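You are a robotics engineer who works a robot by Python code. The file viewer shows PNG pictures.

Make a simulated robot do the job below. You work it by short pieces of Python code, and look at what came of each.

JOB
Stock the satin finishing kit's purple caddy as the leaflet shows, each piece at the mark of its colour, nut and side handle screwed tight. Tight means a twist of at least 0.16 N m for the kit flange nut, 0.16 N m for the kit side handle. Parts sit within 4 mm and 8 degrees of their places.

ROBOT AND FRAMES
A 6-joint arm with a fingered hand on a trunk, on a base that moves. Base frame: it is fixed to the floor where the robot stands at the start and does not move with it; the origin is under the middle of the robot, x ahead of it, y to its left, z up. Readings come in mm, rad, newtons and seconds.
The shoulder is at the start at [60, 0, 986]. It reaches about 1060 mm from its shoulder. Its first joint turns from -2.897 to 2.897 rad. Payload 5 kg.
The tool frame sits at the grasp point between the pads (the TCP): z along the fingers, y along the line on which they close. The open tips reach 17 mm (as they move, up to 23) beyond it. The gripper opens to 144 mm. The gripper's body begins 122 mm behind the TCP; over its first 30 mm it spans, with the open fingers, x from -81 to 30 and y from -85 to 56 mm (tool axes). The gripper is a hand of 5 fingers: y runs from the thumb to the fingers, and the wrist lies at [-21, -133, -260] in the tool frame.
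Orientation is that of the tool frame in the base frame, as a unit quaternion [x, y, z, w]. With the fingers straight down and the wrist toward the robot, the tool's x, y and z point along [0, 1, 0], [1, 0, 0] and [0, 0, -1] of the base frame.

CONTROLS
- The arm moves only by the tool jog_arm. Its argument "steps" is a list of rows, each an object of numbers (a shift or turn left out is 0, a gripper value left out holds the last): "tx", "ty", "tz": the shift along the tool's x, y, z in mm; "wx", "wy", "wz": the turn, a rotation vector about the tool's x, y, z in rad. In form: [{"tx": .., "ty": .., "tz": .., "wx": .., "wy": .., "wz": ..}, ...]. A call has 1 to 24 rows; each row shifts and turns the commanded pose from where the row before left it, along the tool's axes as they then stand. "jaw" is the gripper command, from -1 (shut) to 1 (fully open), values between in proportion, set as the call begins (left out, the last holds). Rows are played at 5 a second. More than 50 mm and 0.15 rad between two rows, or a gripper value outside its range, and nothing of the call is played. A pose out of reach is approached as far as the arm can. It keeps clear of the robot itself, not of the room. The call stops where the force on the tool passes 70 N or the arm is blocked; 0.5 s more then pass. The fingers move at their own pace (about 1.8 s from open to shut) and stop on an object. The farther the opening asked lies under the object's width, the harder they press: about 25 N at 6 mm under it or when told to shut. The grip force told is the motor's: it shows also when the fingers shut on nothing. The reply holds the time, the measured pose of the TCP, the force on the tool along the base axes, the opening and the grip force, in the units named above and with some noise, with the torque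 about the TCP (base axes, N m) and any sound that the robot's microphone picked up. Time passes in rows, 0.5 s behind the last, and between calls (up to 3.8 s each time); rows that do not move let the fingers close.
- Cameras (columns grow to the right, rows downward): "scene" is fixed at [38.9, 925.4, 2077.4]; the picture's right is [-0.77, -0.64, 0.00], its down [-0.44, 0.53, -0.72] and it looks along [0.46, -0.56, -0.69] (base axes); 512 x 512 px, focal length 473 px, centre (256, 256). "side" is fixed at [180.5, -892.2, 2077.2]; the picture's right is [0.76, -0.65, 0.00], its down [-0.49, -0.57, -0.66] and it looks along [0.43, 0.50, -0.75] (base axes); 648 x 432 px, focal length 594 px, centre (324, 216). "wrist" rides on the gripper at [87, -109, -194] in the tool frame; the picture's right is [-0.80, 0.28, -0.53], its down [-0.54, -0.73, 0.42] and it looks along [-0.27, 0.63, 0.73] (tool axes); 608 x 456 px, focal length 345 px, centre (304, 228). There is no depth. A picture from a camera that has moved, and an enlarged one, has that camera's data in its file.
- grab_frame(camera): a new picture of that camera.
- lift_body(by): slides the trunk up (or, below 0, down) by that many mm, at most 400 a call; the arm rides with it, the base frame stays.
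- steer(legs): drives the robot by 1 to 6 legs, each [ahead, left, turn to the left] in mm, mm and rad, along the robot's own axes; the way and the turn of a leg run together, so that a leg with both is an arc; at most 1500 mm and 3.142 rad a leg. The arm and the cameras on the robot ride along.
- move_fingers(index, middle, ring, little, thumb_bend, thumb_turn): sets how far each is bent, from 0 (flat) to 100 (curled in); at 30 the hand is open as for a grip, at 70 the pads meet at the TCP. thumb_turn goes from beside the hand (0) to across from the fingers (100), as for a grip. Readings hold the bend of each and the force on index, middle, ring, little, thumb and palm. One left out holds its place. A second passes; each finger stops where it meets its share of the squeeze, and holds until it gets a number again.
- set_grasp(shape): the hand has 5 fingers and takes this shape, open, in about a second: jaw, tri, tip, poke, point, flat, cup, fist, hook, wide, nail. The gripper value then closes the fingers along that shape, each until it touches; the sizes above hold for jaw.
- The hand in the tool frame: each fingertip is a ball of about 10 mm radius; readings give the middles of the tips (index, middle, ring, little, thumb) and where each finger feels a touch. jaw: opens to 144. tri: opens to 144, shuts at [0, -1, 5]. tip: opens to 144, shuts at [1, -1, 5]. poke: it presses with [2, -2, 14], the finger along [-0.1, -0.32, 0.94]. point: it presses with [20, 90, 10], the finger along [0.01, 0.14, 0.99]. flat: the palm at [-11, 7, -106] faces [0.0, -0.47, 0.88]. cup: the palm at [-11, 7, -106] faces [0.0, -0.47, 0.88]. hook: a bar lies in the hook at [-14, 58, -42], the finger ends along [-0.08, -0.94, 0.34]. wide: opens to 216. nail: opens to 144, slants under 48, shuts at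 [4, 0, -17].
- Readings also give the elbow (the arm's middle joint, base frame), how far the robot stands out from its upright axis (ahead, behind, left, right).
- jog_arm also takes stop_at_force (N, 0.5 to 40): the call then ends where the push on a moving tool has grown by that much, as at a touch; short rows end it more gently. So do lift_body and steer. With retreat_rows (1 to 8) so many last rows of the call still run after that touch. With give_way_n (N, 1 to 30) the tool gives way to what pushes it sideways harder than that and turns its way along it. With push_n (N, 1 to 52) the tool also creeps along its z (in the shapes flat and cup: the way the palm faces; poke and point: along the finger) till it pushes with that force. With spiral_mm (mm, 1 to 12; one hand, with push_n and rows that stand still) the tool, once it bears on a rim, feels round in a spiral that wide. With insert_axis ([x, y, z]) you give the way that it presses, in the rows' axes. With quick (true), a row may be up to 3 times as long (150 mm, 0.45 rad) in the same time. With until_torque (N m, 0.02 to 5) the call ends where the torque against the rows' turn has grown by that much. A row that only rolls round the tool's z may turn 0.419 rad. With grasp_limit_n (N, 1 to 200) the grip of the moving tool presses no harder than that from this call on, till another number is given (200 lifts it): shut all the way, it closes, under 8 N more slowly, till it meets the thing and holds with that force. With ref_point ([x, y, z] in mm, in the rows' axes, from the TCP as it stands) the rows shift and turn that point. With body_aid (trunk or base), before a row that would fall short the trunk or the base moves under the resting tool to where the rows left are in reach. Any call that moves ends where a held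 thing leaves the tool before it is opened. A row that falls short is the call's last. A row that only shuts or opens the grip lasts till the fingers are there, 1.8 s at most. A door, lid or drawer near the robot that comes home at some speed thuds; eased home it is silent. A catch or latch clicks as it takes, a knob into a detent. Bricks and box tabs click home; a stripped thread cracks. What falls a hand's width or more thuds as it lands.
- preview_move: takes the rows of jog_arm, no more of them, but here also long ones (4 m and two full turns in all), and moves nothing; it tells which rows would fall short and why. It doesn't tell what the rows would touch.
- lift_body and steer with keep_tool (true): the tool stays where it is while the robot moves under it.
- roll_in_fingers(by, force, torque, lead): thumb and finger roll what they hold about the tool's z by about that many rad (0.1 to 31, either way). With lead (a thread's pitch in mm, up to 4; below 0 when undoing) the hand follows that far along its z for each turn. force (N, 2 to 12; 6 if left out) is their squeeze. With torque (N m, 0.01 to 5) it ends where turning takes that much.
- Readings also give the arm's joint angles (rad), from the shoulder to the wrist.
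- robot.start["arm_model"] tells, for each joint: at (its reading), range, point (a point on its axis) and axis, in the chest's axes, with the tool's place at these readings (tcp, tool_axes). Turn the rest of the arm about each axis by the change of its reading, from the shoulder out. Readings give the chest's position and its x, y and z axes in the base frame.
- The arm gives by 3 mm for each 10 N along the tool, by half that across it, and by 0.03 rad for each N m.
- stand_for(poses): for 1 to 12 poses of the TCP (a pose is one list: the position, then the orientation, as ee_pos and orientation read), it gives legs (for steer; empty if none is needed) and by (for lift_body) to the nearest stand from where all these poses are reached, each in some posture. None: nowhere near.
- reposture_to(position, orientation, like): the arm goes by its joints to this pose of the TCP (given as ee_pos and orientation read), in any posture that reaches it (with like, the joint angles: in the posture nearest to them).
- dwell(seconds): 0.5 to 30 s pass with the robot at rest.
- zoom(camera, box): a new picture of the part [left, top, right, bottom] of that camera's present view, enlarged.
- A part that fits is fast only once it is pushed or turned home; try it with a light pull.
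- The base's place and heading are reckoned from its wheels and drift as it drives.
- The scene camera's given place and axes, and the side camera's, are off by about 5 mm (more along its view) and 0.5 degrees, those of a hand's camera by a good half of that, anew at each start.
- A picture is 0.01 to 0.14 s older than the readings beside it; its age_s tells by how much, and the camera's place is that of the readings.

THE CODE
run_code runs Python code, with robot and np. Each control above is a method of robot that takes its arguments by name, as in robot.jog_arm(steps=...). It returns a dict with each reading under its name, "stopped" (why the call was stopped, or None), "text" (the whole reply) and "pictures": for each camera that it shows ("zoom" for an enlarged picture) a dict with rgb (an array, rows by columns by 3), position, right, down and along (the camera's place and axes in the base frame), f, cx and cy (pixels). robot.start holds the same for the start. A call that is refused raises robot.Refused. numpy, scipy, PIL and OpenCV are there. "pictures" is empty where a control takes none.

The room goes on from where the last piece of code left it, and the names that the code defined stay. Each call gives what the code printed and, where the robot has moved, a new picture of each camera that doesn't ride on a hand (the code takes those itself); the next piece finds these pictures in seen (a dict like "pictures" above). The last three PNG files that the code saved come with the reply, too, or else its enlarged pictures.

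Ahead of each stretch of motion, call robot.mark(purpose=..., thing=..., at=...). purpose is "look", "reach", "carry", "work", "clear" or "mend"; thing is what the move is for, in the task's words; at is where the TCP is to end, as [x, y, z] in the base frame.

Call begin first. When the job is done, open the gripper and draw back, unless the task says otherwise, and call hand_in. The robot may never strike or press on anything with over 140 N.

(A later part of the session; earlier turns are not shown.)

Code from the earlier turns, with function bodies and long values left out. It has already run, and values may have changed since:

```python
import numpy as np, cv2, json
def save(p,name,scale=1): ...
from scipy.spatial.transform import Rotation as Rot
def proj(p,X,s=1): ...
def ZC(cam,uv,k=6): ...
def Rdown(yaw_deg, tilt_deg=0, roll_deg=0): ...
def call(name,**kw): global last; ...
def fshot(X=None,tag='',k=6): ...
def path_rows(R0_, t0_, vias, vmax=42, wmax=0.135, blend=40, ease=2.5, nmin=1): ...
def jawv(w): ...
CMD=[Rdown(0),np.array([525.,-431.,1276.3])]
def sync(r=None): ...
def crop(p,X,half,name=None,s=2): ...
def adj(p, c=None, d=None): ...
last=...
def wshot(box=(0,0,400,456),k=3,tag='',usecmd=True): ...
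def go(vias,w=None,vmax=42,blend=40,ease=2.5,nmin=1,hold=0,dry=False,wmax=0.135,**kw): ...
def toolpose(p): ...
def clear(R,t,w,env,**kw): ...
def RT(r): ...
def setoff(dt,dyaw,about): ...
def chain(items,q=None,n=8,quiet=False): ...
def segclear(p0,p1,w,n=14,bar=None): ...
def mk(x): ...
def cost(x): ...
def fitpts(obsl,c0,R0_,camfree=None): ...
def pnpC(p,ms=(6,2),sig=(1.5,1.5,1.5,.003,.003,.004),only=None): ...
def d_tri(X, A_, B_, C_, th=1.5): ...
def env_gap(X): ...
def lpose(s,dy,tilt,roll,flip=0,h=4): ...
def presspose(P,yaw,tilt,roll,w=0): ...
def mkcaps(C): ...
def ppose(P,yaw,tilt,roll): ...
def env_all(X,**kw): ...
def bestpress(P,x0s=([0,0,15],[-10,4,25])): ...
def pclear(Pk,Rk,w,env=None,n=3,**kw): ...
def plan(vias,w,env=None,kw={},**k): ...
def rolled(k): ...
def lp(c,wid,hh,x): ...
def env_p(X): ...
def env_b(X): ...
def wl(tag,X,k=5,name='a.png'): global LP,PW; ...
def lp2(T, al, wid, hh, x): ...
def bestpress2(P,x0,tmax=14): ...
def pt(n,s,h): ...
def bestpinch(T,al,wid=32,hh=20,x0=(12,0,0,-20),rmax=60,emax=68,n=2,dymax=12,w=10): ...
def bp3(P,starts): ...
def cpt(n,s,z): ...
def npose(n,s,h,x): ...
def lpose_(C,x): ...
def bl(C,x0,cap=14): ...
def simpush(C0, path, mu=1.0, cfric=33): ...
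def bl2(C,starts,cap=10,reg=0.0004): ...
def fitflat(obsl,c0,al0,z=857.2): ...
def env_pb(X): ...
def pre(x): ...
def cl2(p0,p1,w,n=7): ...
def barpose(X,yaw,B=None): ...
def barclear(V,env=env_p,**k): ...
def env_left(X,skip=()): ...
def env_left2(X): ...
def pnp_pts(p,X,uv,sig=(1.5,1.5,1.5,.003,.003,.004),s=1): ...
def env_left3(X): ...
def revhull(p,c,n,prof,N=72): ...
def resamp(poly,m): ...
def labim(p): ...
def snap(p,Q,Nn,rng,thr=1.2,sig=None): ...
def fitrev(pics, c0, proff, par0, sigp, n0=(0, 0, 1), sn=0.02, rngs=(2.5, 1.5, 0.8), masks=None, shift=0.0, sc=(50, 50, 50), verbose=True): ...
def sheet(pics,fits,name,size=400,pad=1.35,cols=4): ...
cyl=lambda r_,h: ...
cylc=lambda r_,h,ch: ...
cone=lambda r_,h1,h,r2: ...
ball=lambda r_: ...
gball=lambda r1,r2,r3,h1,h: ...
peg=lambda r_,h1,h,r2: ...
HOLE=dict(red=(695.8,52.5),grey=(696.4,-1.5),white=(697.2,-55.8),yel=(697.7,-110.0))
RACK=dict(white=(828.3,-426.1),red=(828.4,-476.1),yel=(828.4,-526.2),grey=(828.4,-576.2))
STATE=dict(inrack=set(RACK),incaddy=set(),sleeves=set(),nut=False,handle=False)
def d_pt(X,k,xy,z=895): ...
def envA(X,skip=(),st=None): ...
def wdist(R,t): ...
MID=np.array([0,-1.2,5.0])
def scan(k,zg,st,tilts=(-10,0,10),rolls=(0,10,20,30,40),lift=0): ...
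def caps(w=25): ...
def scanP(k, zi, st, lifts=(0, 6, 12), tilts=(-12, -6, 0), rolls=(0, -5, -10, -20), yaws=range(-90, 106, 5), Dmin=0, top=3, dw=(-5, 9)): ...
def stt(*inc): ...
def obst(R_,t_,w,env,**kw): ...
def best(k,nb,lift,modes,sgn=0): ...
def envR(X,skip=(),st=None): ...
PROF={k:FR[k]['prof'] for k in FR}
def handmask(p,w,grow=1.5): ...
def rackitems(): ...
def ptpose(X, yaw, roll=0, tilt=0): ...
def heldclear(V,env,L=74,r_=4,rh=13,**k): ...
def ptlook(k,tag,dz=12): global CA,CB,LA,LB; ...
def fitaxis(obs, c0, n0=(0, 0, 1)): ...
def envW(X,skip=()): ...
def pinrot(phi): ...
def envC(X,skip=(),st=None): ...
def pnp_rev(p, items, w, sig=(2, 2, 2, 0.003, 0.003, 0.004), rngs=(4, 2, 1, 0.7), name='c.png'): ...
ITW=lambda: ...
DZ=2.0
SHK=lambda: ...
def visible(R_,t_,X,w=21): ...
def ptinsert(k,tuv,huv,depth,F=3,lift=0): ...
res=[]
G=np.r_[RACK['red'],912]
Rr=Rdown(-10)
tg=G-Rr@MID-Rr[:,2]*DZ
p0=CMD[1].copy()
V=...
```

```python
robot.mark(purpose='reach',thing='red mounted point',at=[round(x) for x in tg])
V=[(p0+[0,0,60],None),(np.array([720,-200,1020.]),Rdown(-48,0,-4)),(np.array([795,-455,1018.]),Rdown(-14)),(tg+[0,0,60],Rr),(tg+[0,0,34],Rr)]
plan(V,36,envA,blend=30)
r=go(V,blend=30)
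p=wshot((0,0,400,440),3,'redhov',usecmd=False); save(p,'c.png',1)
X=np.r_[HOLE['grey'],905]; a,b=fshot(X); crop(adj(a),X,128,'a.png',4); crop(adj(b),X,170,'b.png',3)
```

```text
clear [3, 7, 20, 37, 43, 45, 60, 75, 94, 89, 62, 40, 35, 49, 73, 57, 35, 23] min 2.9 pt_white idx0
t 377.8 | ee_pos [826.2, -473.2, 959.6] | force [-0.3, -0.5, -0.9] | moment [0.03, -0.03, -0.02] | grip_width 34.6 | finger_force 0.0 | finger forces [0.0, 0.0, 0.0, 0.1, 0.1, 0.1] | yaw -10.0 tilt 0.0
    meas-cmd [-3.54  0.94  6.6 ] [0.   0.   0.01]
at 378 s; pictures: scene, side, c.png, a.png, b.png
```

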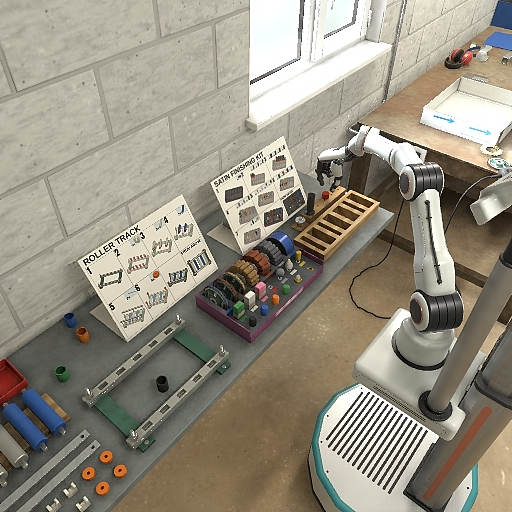

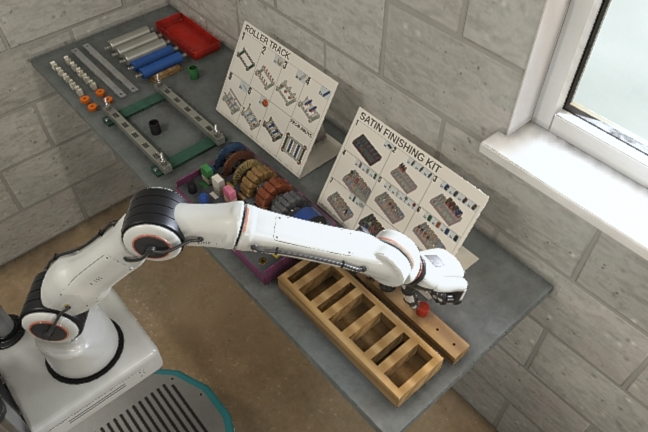

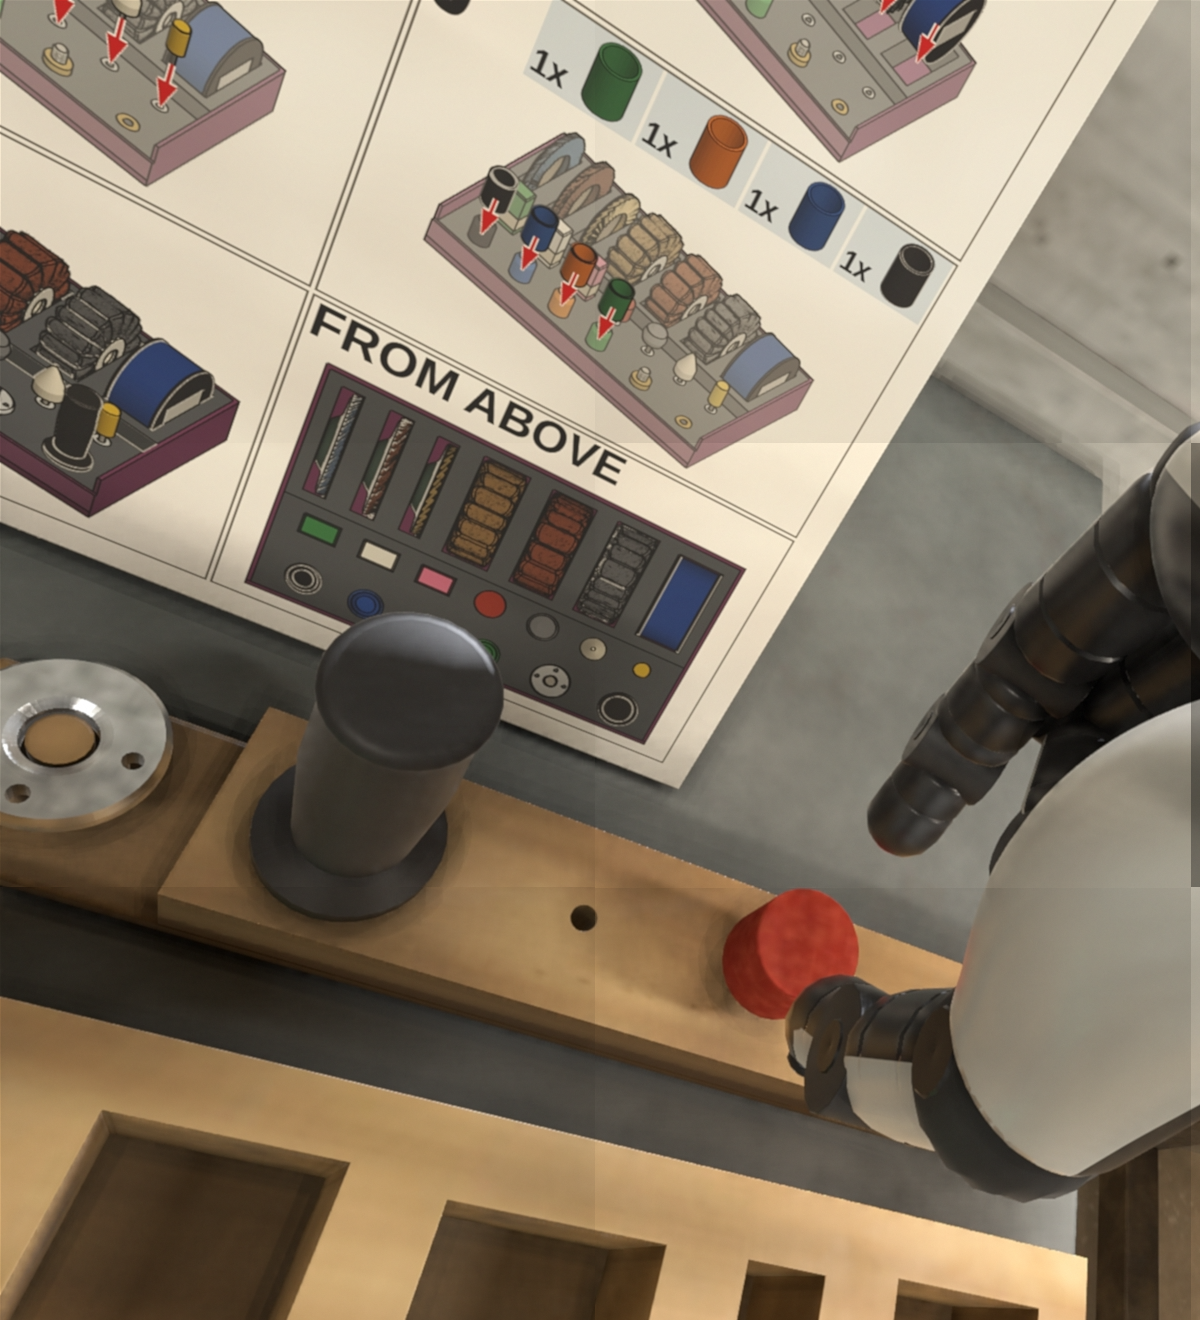

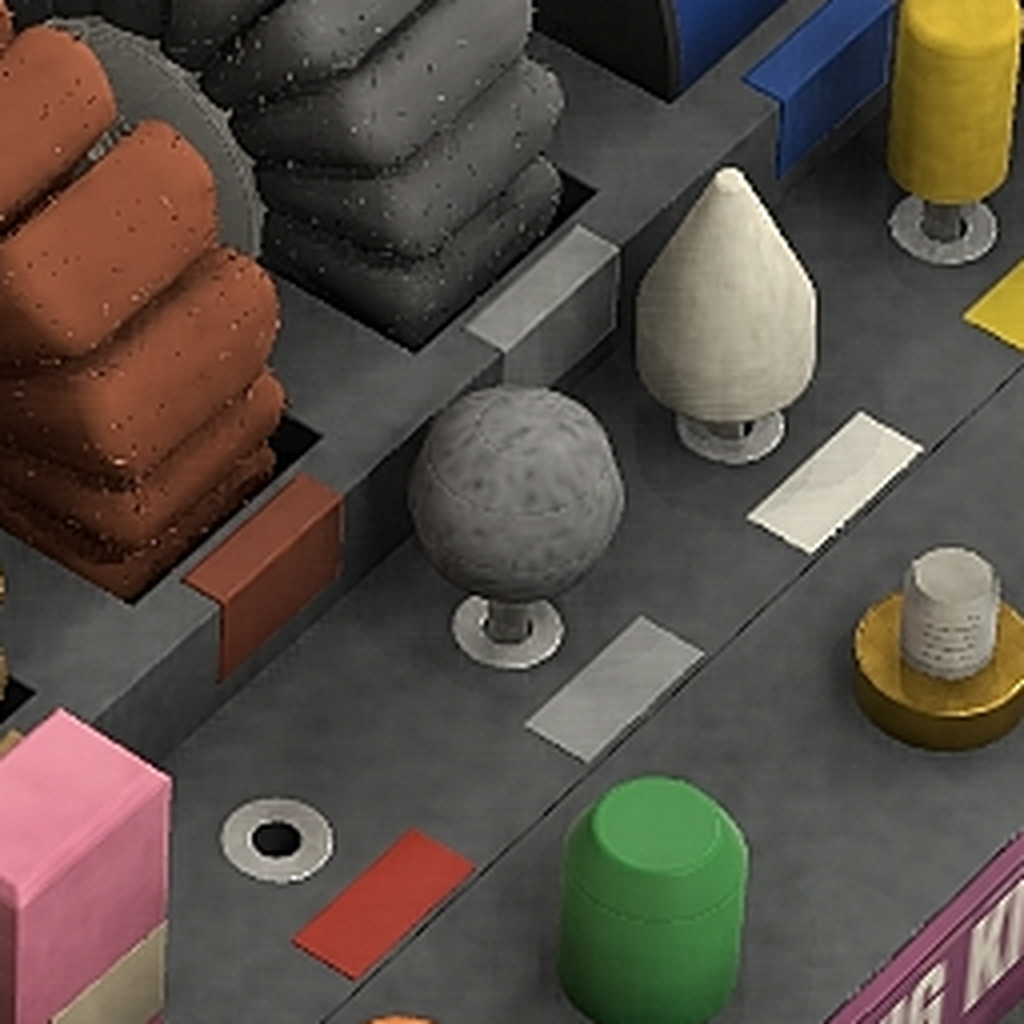

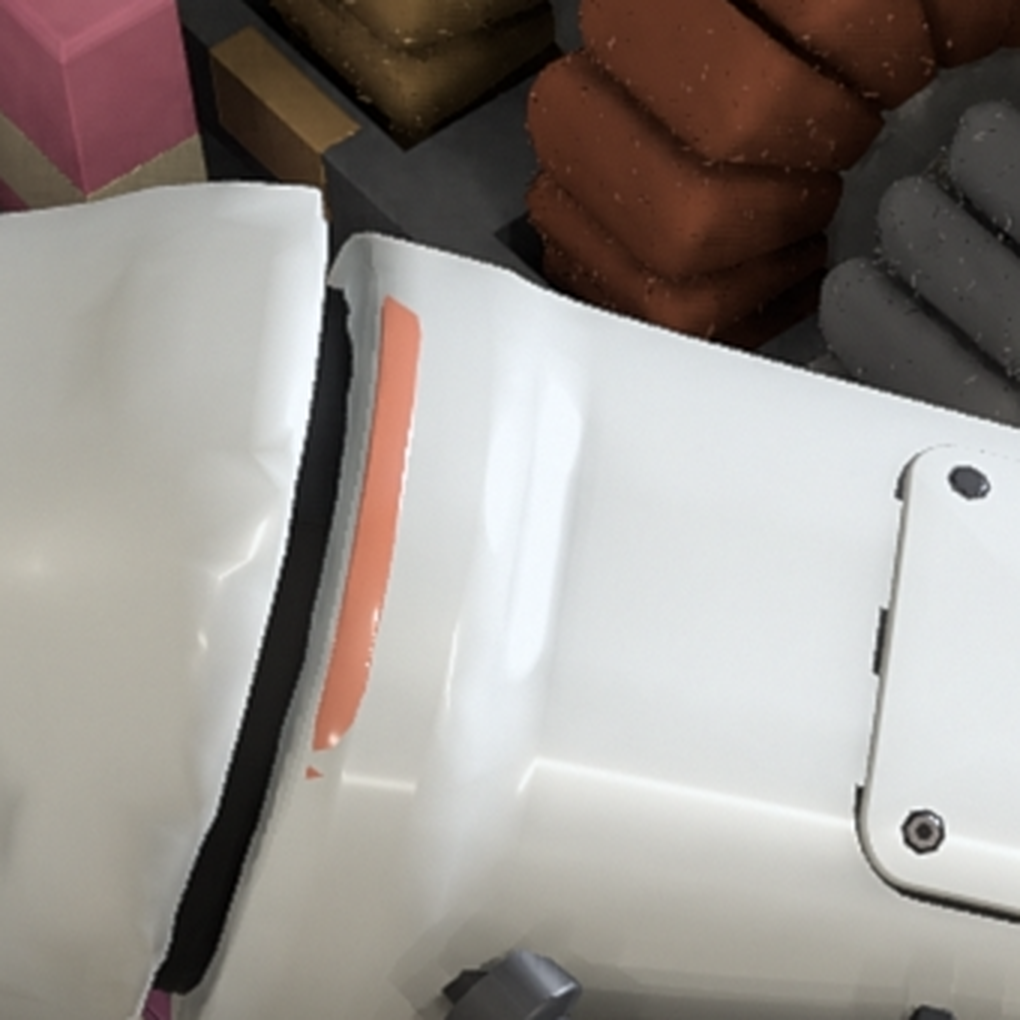

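```python
PRH=p
ok=pnpC(p)
R,t=pnp_rev(p,rackitems(),35,sig=(3,3,2,.003,.003,.004))
print(R,t,last['ee_pos'])
q=adj(p)
def wz(p,X,k,name):
    q=adj(p); uv=proj(q,np.array(X,float))/3; pw=ZC('wrist',uv,k)
    for k_ in('position','right','down','along','tool','d'): pw[k_]=p[k_]
    save(pw,name,2); return pw
NUTW=wz(p,(828.3,-303.8,880),6,'a.png'); HANW=wz(p,(828.3,-366,925),3,'b.png')
```

```text
marks {'sf04': 0.0, 'sf05': 0.0, 'sf06': 0.1, 'sf14': 0.0, 'sf15': 0.0, 'sf16': 0.1, 'sf25': 0.0, 'sf26': 0.0, 'sf36': 0.1, 'rb_taL': 0.3, 'rb_taR': 0.2, 'rb_roL': 0.1, 'rb_yeL': 0.1, 'rb_grL': 0.2, 'rb_outR': 0.1, 'pr_BL': 0.4, 'sg00': 0.2, 'sg10': 0.1, 'sg20': 0.0, 'sg11': 0.0, 'sg21': 0.0, 'sg02': 0.1, 'sg12': 0.0, 'sg22': 0.1} d [ 0.71 -0.15  0.02] [-0.    0.08 -0.14]
d [-0.09 -0.31  0.68] [-0.01 -0.01 -0.  ] pts [47] med 0.04362064108527745
true-cmd [-2.51  0.66  7.2 ] [-0.1  -0.02  0.01]
[[ 0.17  0.98  0.  ]
 [ 0.98 -0.17 -0.  ]
 [-0.    0.   -1.  ]] [ 827.08 -475.65  960.2 ] [826.2, -473.2, 959.6]
at 378 s; pictures: c.png, a.png, b.png
```

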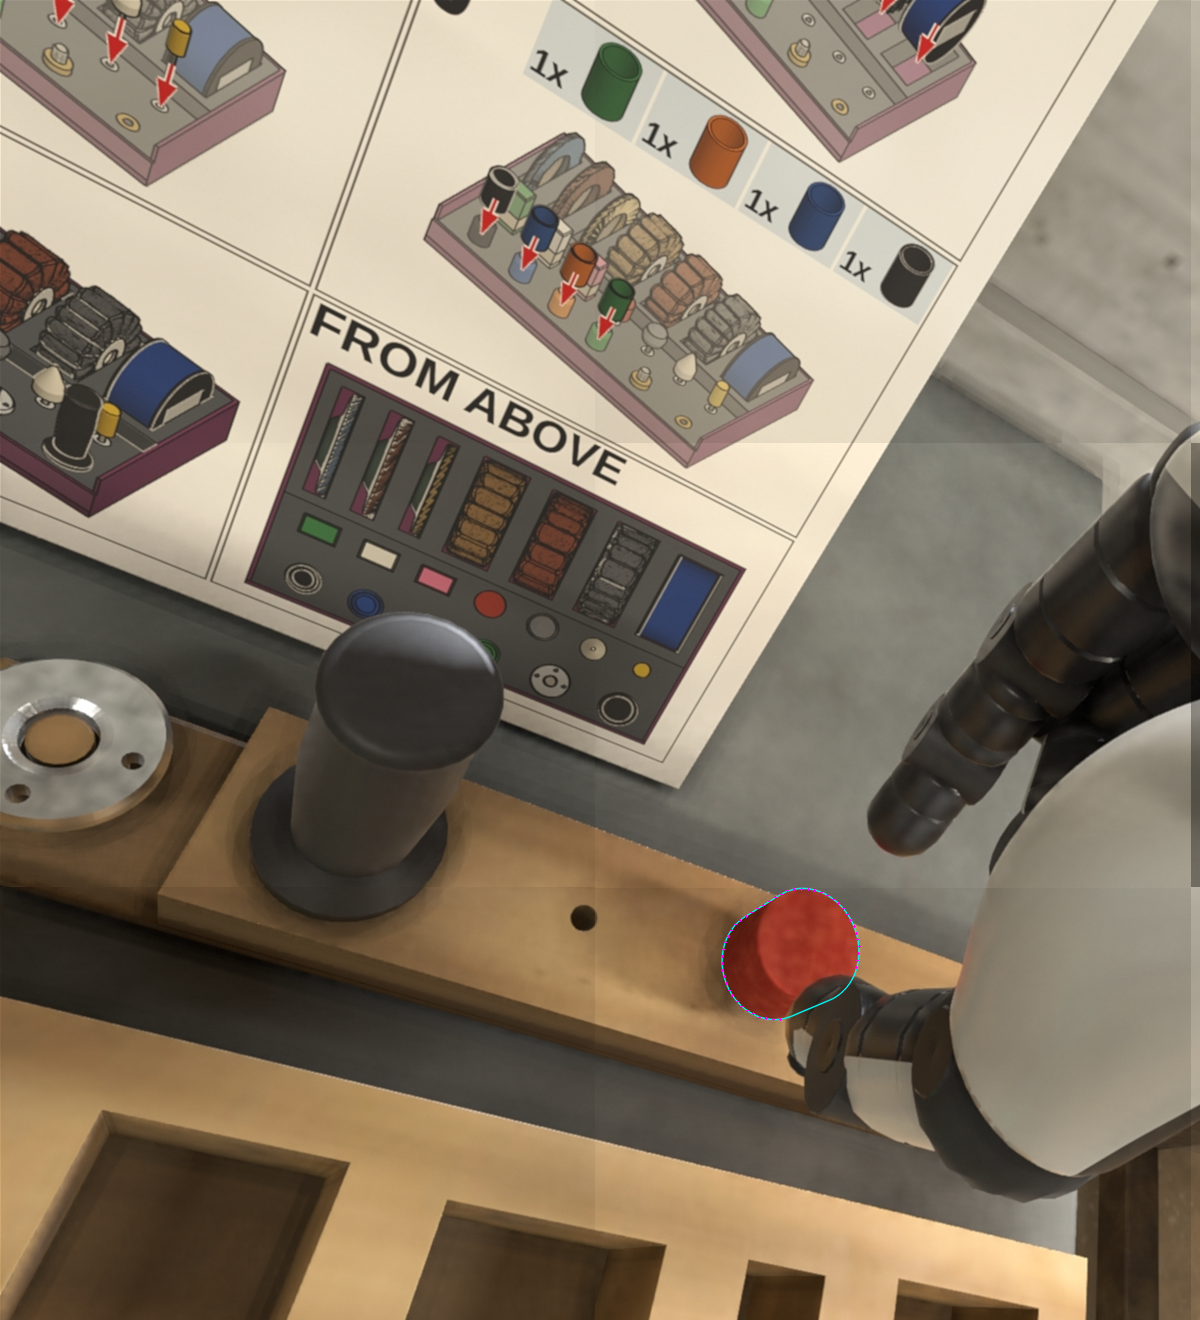

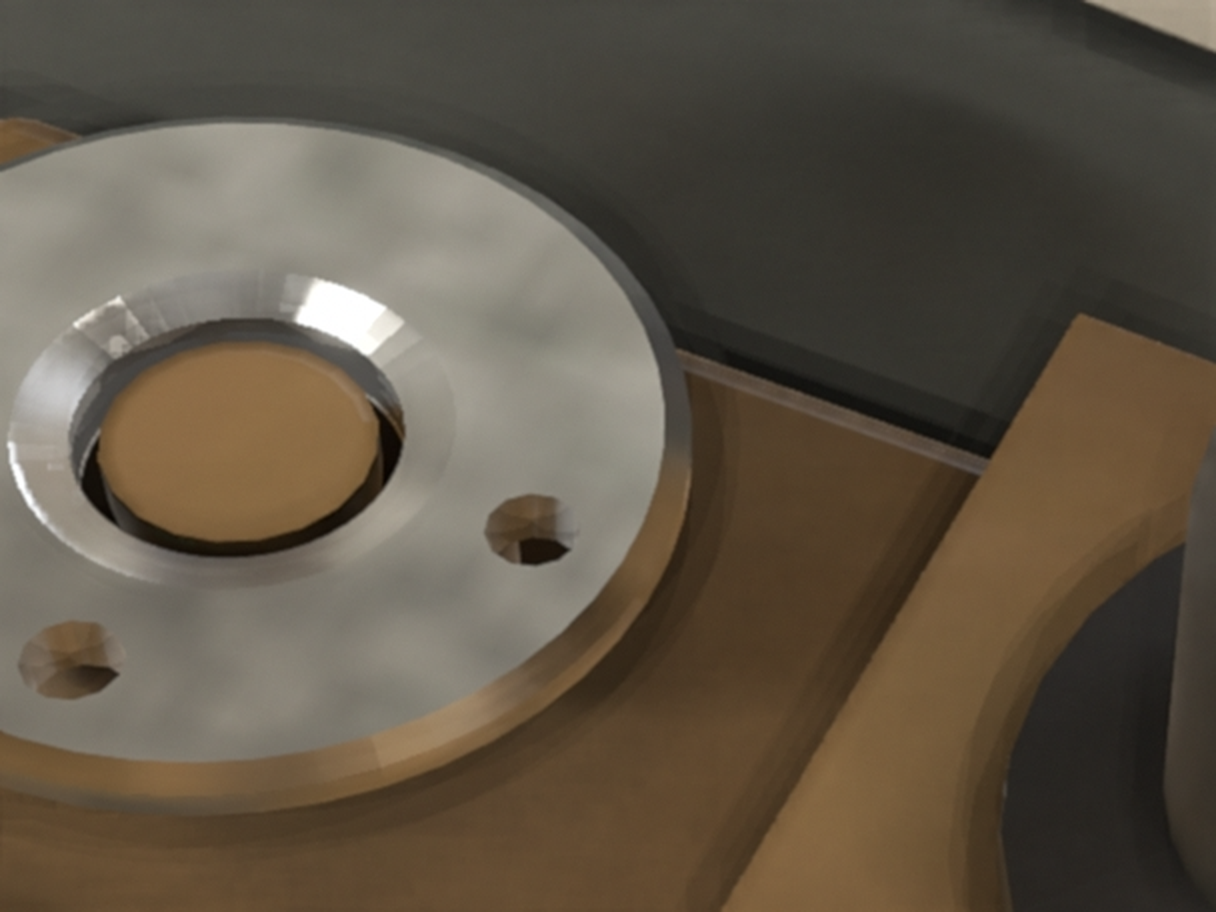

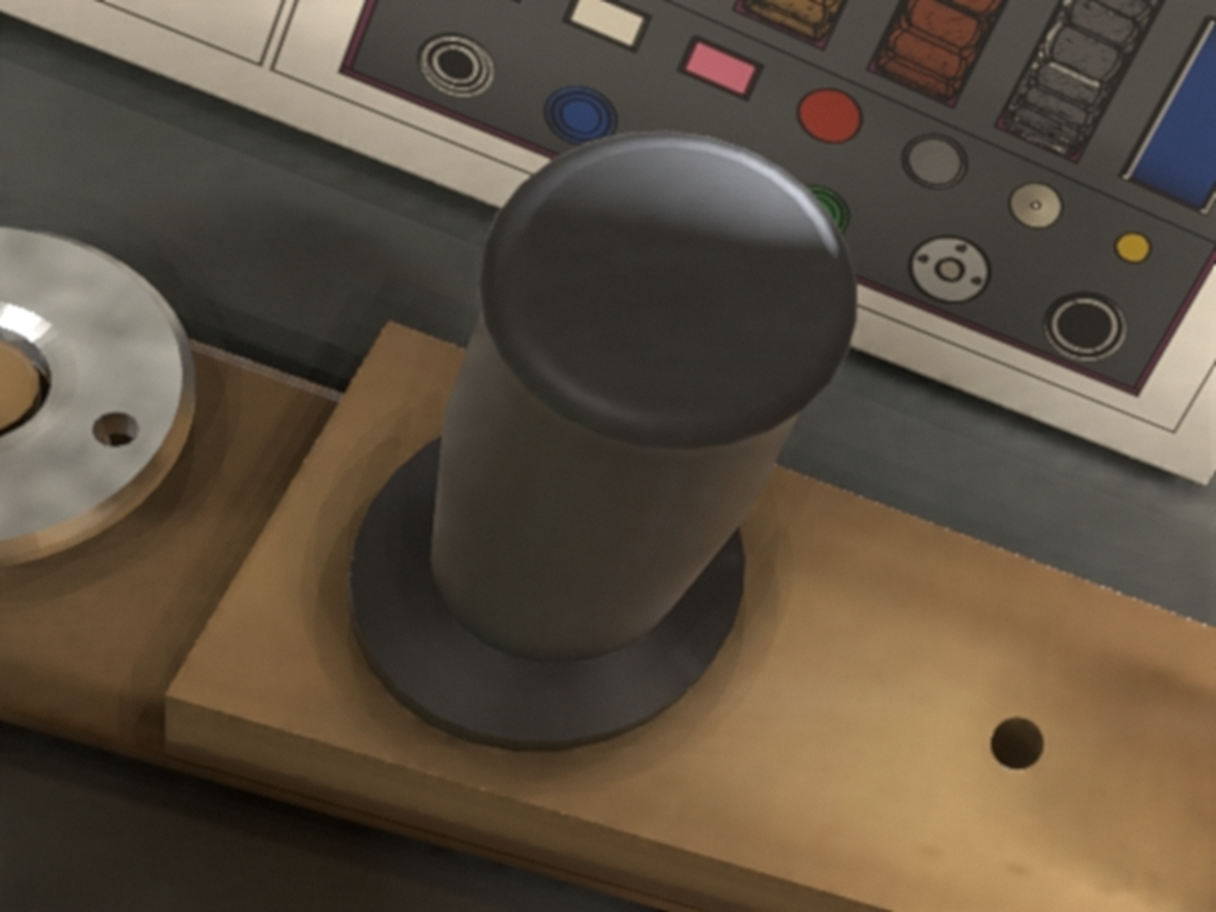

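```python
CMD[0],CMD[1]=R,t-[0,0,0.4]
r=go([(tg+[0,0,22],Rr),(tg,Rr)],w=43,vmax=14,blend=6,ease=1.5)
p=wshot((0,0,400,440),3,'redgrip',usecmd=False); pnpC(p); print(toolpose(p)[1])
R,t=pnp_rev(p,rackitems(),43,sig=(3,3,1,.003,.003,.004))
print('head in tool',R.T@(G-t-R[:,2]*DZ),last['fingertips'])
```

```text
t 378.9 | ee_pos [828.5, -475.1, 916.1] | force [-1.0, -0.8, 0.4] | moment [0.0, 0.02, -0.03] | grip_width 44.2 | finger_force 0.1 | finger forces [0.0, 0.0, 0.0, 0.1, 0.0, 0.1] | yaw -10.0 tilt 0.2
    meas-cmd [-1.24 -0.97 -2.9 ] [0.18 0.15 0.01]
marks {'sf04': 0.0, 'sf06': 0.1, 'sf15': 0.0, 'sf16': 0.1, 'sf26': 0.0, 'rb_taL': 0.2, 'rb_taR': 0.3, 'rb_roL': 0.1, 'rb_yeL': 0.1, 'rb_grL': 0.2, 'pr_BL': 0.4, 'pr_FR': 0.1, 'sg00': 0.2, 'sg10': 0.1, 'sg20': 0.1, 'sg11': 0.0, 'sg21': 0.0, 'sg12': 0.0, 'sg22': 0.1} d [ 0.88 -0.27 -0.29] [-0.11  0.05 -0.18]
[ 829.95 -477.51  915.56]
d [ 0.1  -0.63  0.75] [-0.03 -0.02 -0.  ] pts [54] med 0.03655762104603899
true-cmd [ 0.13 -1.03 -2.43] [0.07 0.07 0.06]
head in tool [ 0.99 -1.5   2.58] [[-0.2, 31.1, 5.2], [-11.9, -5.1, -67.0], [-34.7, -10.0, -79.0], [-50.7, -12.2, -87.2], [0.0, -32.6, 4.1]]
at 379 s; pictures: scene, side, c.png
```

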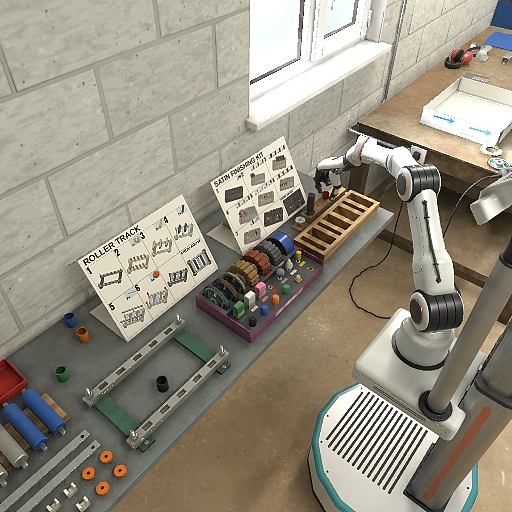

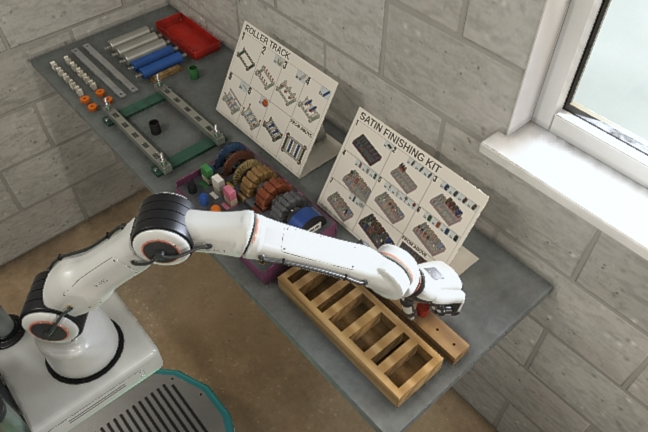

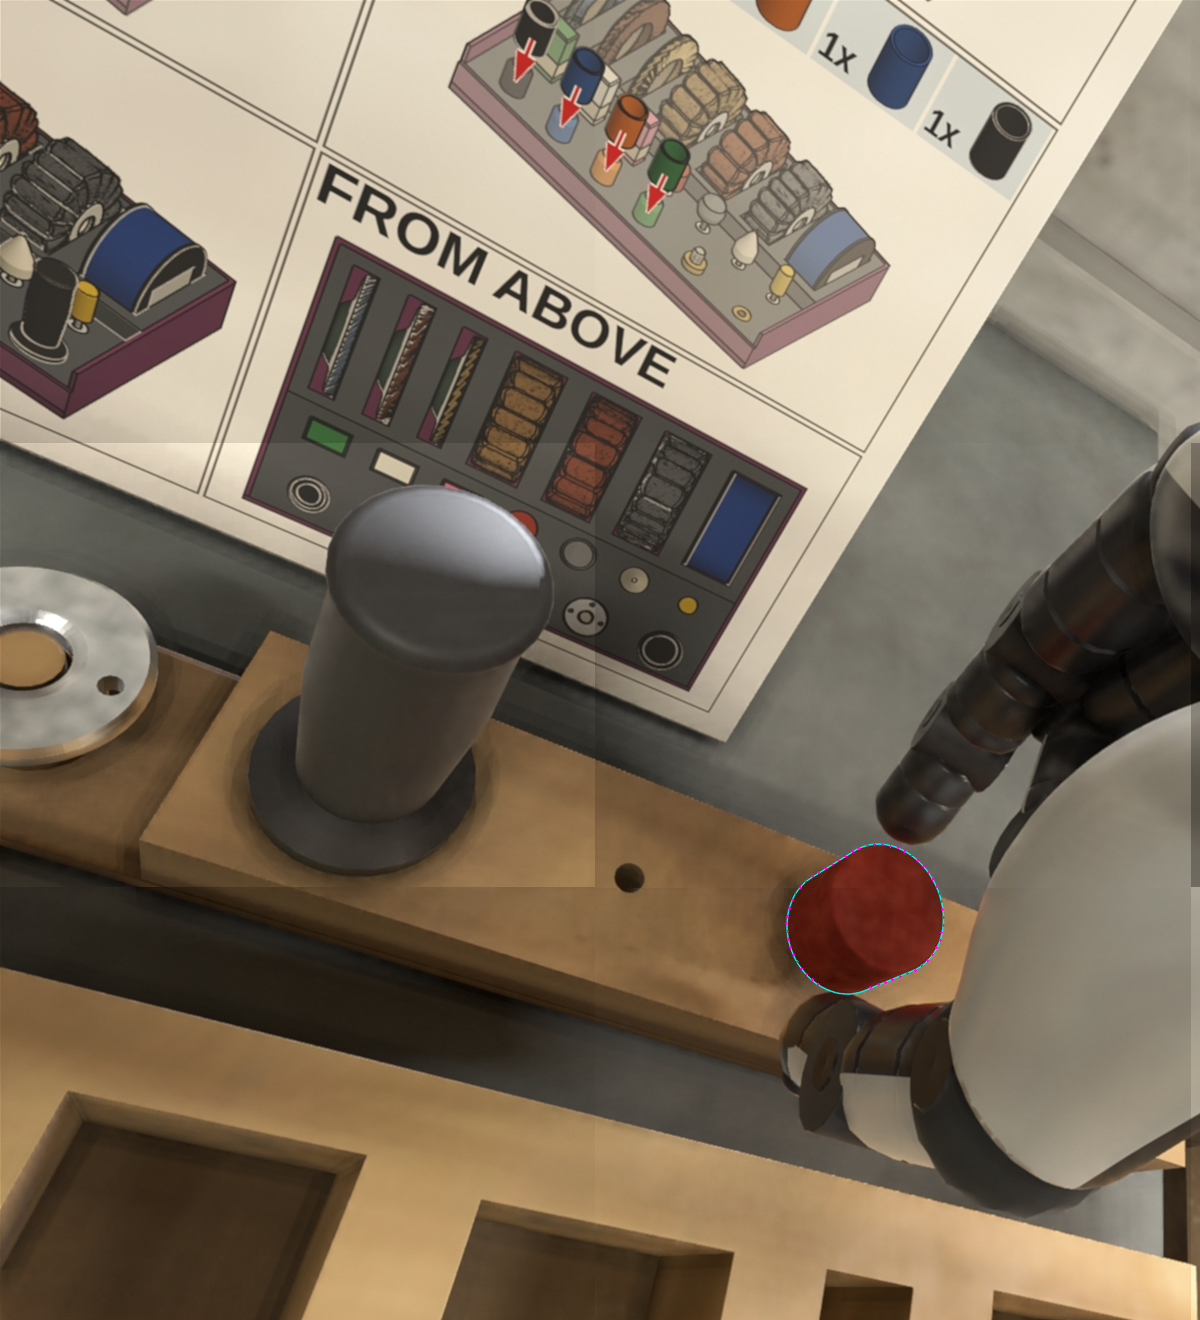

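```python
CMD[0],CMD[1]=R,t
r=go([(t+0.8*R[:,0]+[0,0,2.0],None)],w=0,vmax=4,hold=4,grasp_limit_n=10)
p=wshot((0,0,400,440),3,'redheld',usecmd=False); pnpC(p); R,t=toolpose(p); q=adj(p); print(t); labim(q)
X=np.r_[RACK['red'],905]; a,b=fshot(X); a,b=adj(a),adj(b)
mk=handmask(p,25)
f=fitrev([q,a],np.r_[RACK['red'],895],lambda: PROF['red'],[],[],sn=0.04,masks=[mk,None],shift=0.7); sheet([q,a],[f],'a.png')
print('foot',R.T@(f['c']-40*f['n']-t),'axis',R.T@f['n'])
```

```text
t 380.4 | ee_pos [828.6, -473.0, 917.4] | force [1.0, 0.0, 0.0] | moment [0.03, -0.01, -0.02] | grip_width 27.9 | finger_force 10.2 | finger forces [2.7, 0.1, 0.0, 0.0, 2.7, 0.0] | yaw -10.0 tilt 0.1
    mean force: [-0.09, 0.13, -0.24] / touch: [[-0.1, 14.6, 4.3], -, -, -, [0.4, -14.5, 3.7]]
    meas-cmd [-1.4   1.38 -1.17] [ 0.02  0.   -0.04]
marks {'sf04': 0.0, 'sf06': 0.1, 'sf15': 0.0, 'sf16': 0.1, 'sf26': 0.0, 'rb_taL': 0.2, 'rb_taR': 0.2, 'rb_roL': 0.1, 'rb_yeL': 0.1, 'rb_grL': 0.2, 'pr_BL': 0.4, 'pr_FR': 0.2, 'sg00': 0.3, 'sg10': 0.1, 'sg20': 0.1, 'sg11': 0.0, 'sg21': 0.0, 'sg02': 0.1, 'sg12': 0.1, 'sg22': 0.1} d [ 0.35 -0.71  0.75] [-0.07  0.   -0.17]
[ 829.69 -476.71  917.42]
c [ 829.5  -476.8   893.73] n [ 0.05 -0.01  1.  ] par [] shifts [-0.2  0.   0.1 -0.2] pts [43, 53] med 0.06312157992669726
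foot [ 0.1  -2.01 63.64] axis [-0.    0.05 -1.  ]
at 380 s; pictures: scene, side, a.png
```

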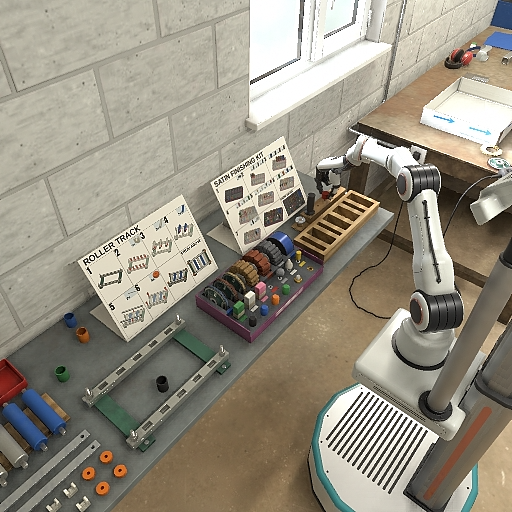

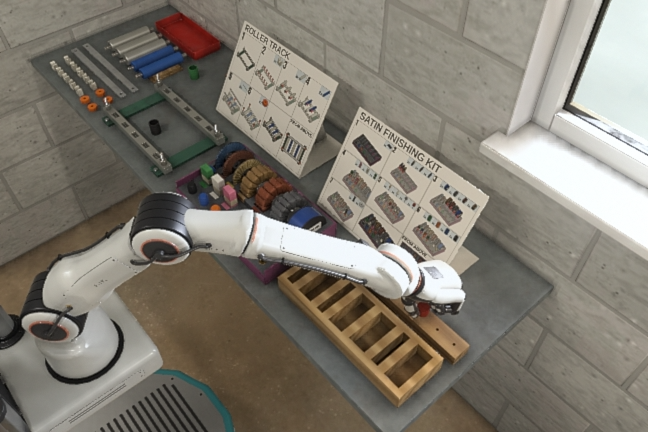

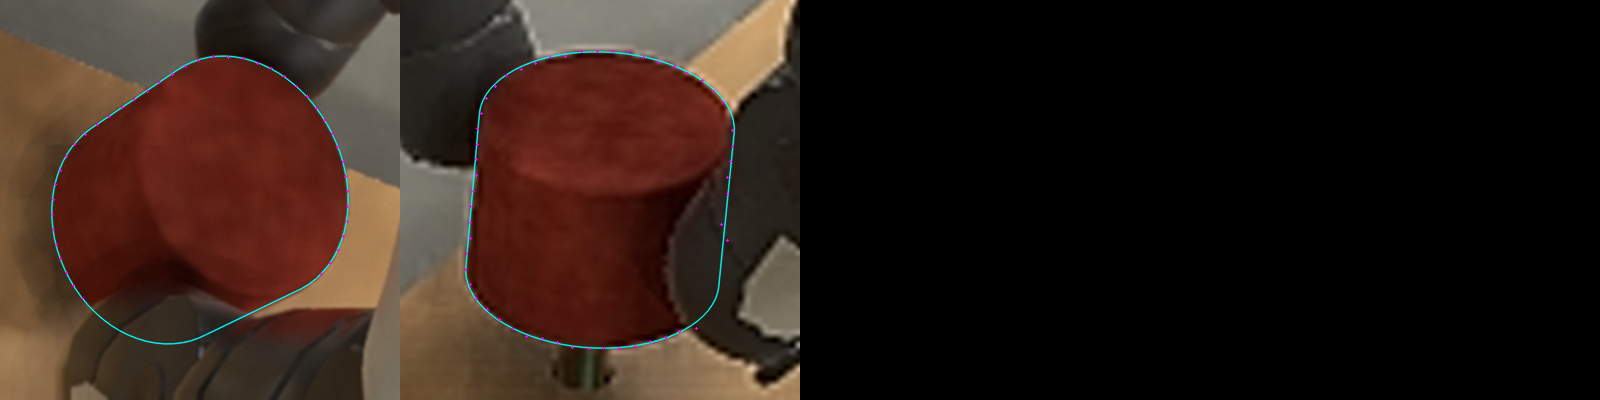

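```python
PIN=(R.T@(f['c']+[0,0,1.1]-40*f['n']-t),R.T@f['n']); print(PIN)
CMD[0],CMD[1]=R,t
STATE['inrack']=set()
Rp=Rdown(49.5); th=np.r_[HOLE['red'],881+12]-Rp@np.array([0,-1.3,62.6])
p0=t.copy()
V=[(p0+[0,0,62],None),(np.array([745,-400,1025.]),Rdown(0)),(np.array([680,-60,1030.]),Rdown(42)),(th+[0,0,50],Rp),(th,Rp)]
plan(V,25,envA,blend=25); heldclear(V,envA,L=62,rh=15,blend=25)
rows,Pk,Rk=go(V,dry=True,blend=25); print(np.round(Pk[:6]-p0,1))
```

```text
(array([ 0.1 , -2.01, 62.54]), array([-0.  ,  0.05, -1.  ]))
clear [18, 28, 50, 74, 55, 54, 58, 69, 94, 112, 97, 76, 72, 77, 76, 69, 59, 43, 23, 15] min 14.5 bar_pink idx0
held [-18, -13, 15, 44, 45, 59, 66, 66, 67, 68, 68, 65, 45, 40, 35, 38, 30, 33, 19, 12] min -13.3
19 rows; every row is in reach
fingertips at the last pose, as now bent (base frame): [[710.0, 74.0, 950.0], [701.0, 44.0, 1023.0], [715.0, 26.0, 1034.0], [727.0, 13.0, 1044.0], [679.0, 37.0, 951.0]]
[[  0.    0.    0. ]
 [  0.    0.   12.8]
 [ -0.1   0.1  41.6]
 [-17.3  15.7  71.3]
 [-44.8  40.6  86.1]
 [-72.2  65.8 100.8]]
at 380 s; pictures: scene, side
```

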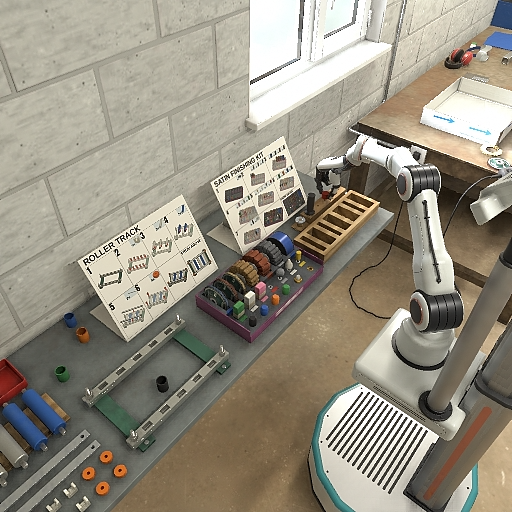

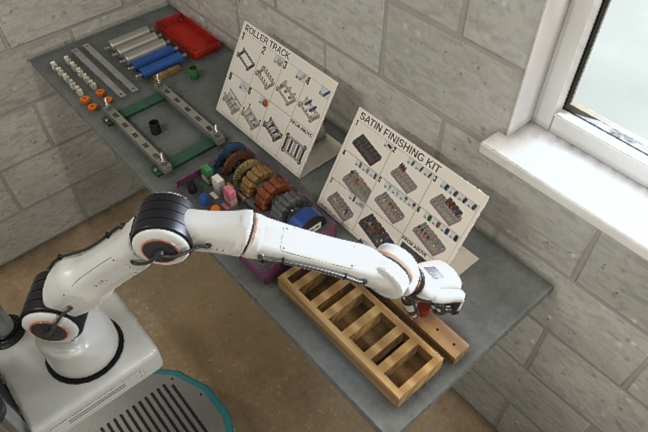

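```python
def go2(pre,vias,post=(),w=None,vmax=42,blend=30,ease=2.5,dry=False,**kw):
    # pre/post: slow straight steps (base vectors) before and after the flowing path; vias[-1] is where the post steps begin
    vias=[(v[0],Rdown(v[1]) if np.isscalar(v[1]) else (CMD[0] if v[1] is None else v[1])) for v in vias]
    def st(R_,d): d=R_.T@np.array(d,float); return dict(tx=float(d[0]),ty=float(d[1]),tz=float(d[2]))
    s0=CMD[1]+np.sum(np.array(pre,float).reshape(-1,3),0)
    rows,Pk,Rk=path_rows(CMD[0],s0,vias,vmax,0.135,blend,ease,1)
    rows=[st(CMD[0],d) for d in pre]+rows+[st(vias[-1][1],d) for d in post]
    if dry: print(len(rows),'rows;',robot.preview_move(steps=rows[:24])['text']); return rows,Pk,Rk
    if w is not None: kw['jaw']=jawv(w)
    for i in range(0,len(rows),24):
        r=call('jog_arm',steps=rows[i:i+24],**kw)
        if r['stopped']: sync(r); print('STOPPED',r['stopped']); return r
    CMD[0]=vias[-1][1]; CMD[1]=np.array(vias[-1][0],float)+np.sum(np.array(post,float).reshape(-1,3),0)
    R,t=RT(r); print('    meas-cmd',t-CMD[1],np.degrees(Rot.from_matrix(R@CMD[0].T).as_rotvec())); return r
up=lambda *z:[(0,0,k) for k in z]
robot.mark(purpose='carry',thing='red mounted point',at=[round(x) for x in th-[0,0,26]])
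V=[(p0+[0,0,66],None)]+V[1:]
r=go2(up(5,8,11),V,blend=25)
R,t=ptlook('red','redplace',dz=20)
```

```text
t 385.6 | ee_pos [692.6, 56.9, 955.6] | force [0.0, -0.7, -1.0] | moment [-0.01, 0.01, -0.02] | grip_width 25.7 | finger_force 9.8 | finger forces [8.4, 0.1, 0.1, 0.0, 8.4, 0.0] | yaw 49.4 tilt 0.3
    touch: [[1.4, 14.8, 4.8], -, -, -, [0.1, -15.3, 4.0]]
    meas-cmd [-4.11  1.26 -0.  ] [ 0.19  0.18 -0.11]
marks {'rt02': 0.1, 'rt03': 0.0, 'rt04': 0.0, 'rt05': 0.1, 'rt14': 0.0, 'h_red': 0.1, 'tag_green': 0.1, 'tag_white': 0.2, 'tag_pink': 0.3, 'tag_red': 0.1, 'tag_grey': 0.1} d [ 1.31 -0.09  0.58] [-0.05 -0.01 -0.04]
true-cmd [-1.37  1.1   0.29] [ 0.15  0.1  -0.1 ]
foot [693.78  53.28 893.35] axis [0.04 0.03 1.  ]
CA foot [523. 583.] +25 [519. 401.] hole [508. 657.]
CB foot [492. 554.] +25 [469. 395.] hole [523. 622.]
PW foot [529. 477.] +25 [707. 375.] hole [481. 521.]
at 386 s; pictures: scene, side, c.png, a.png, b.png
```

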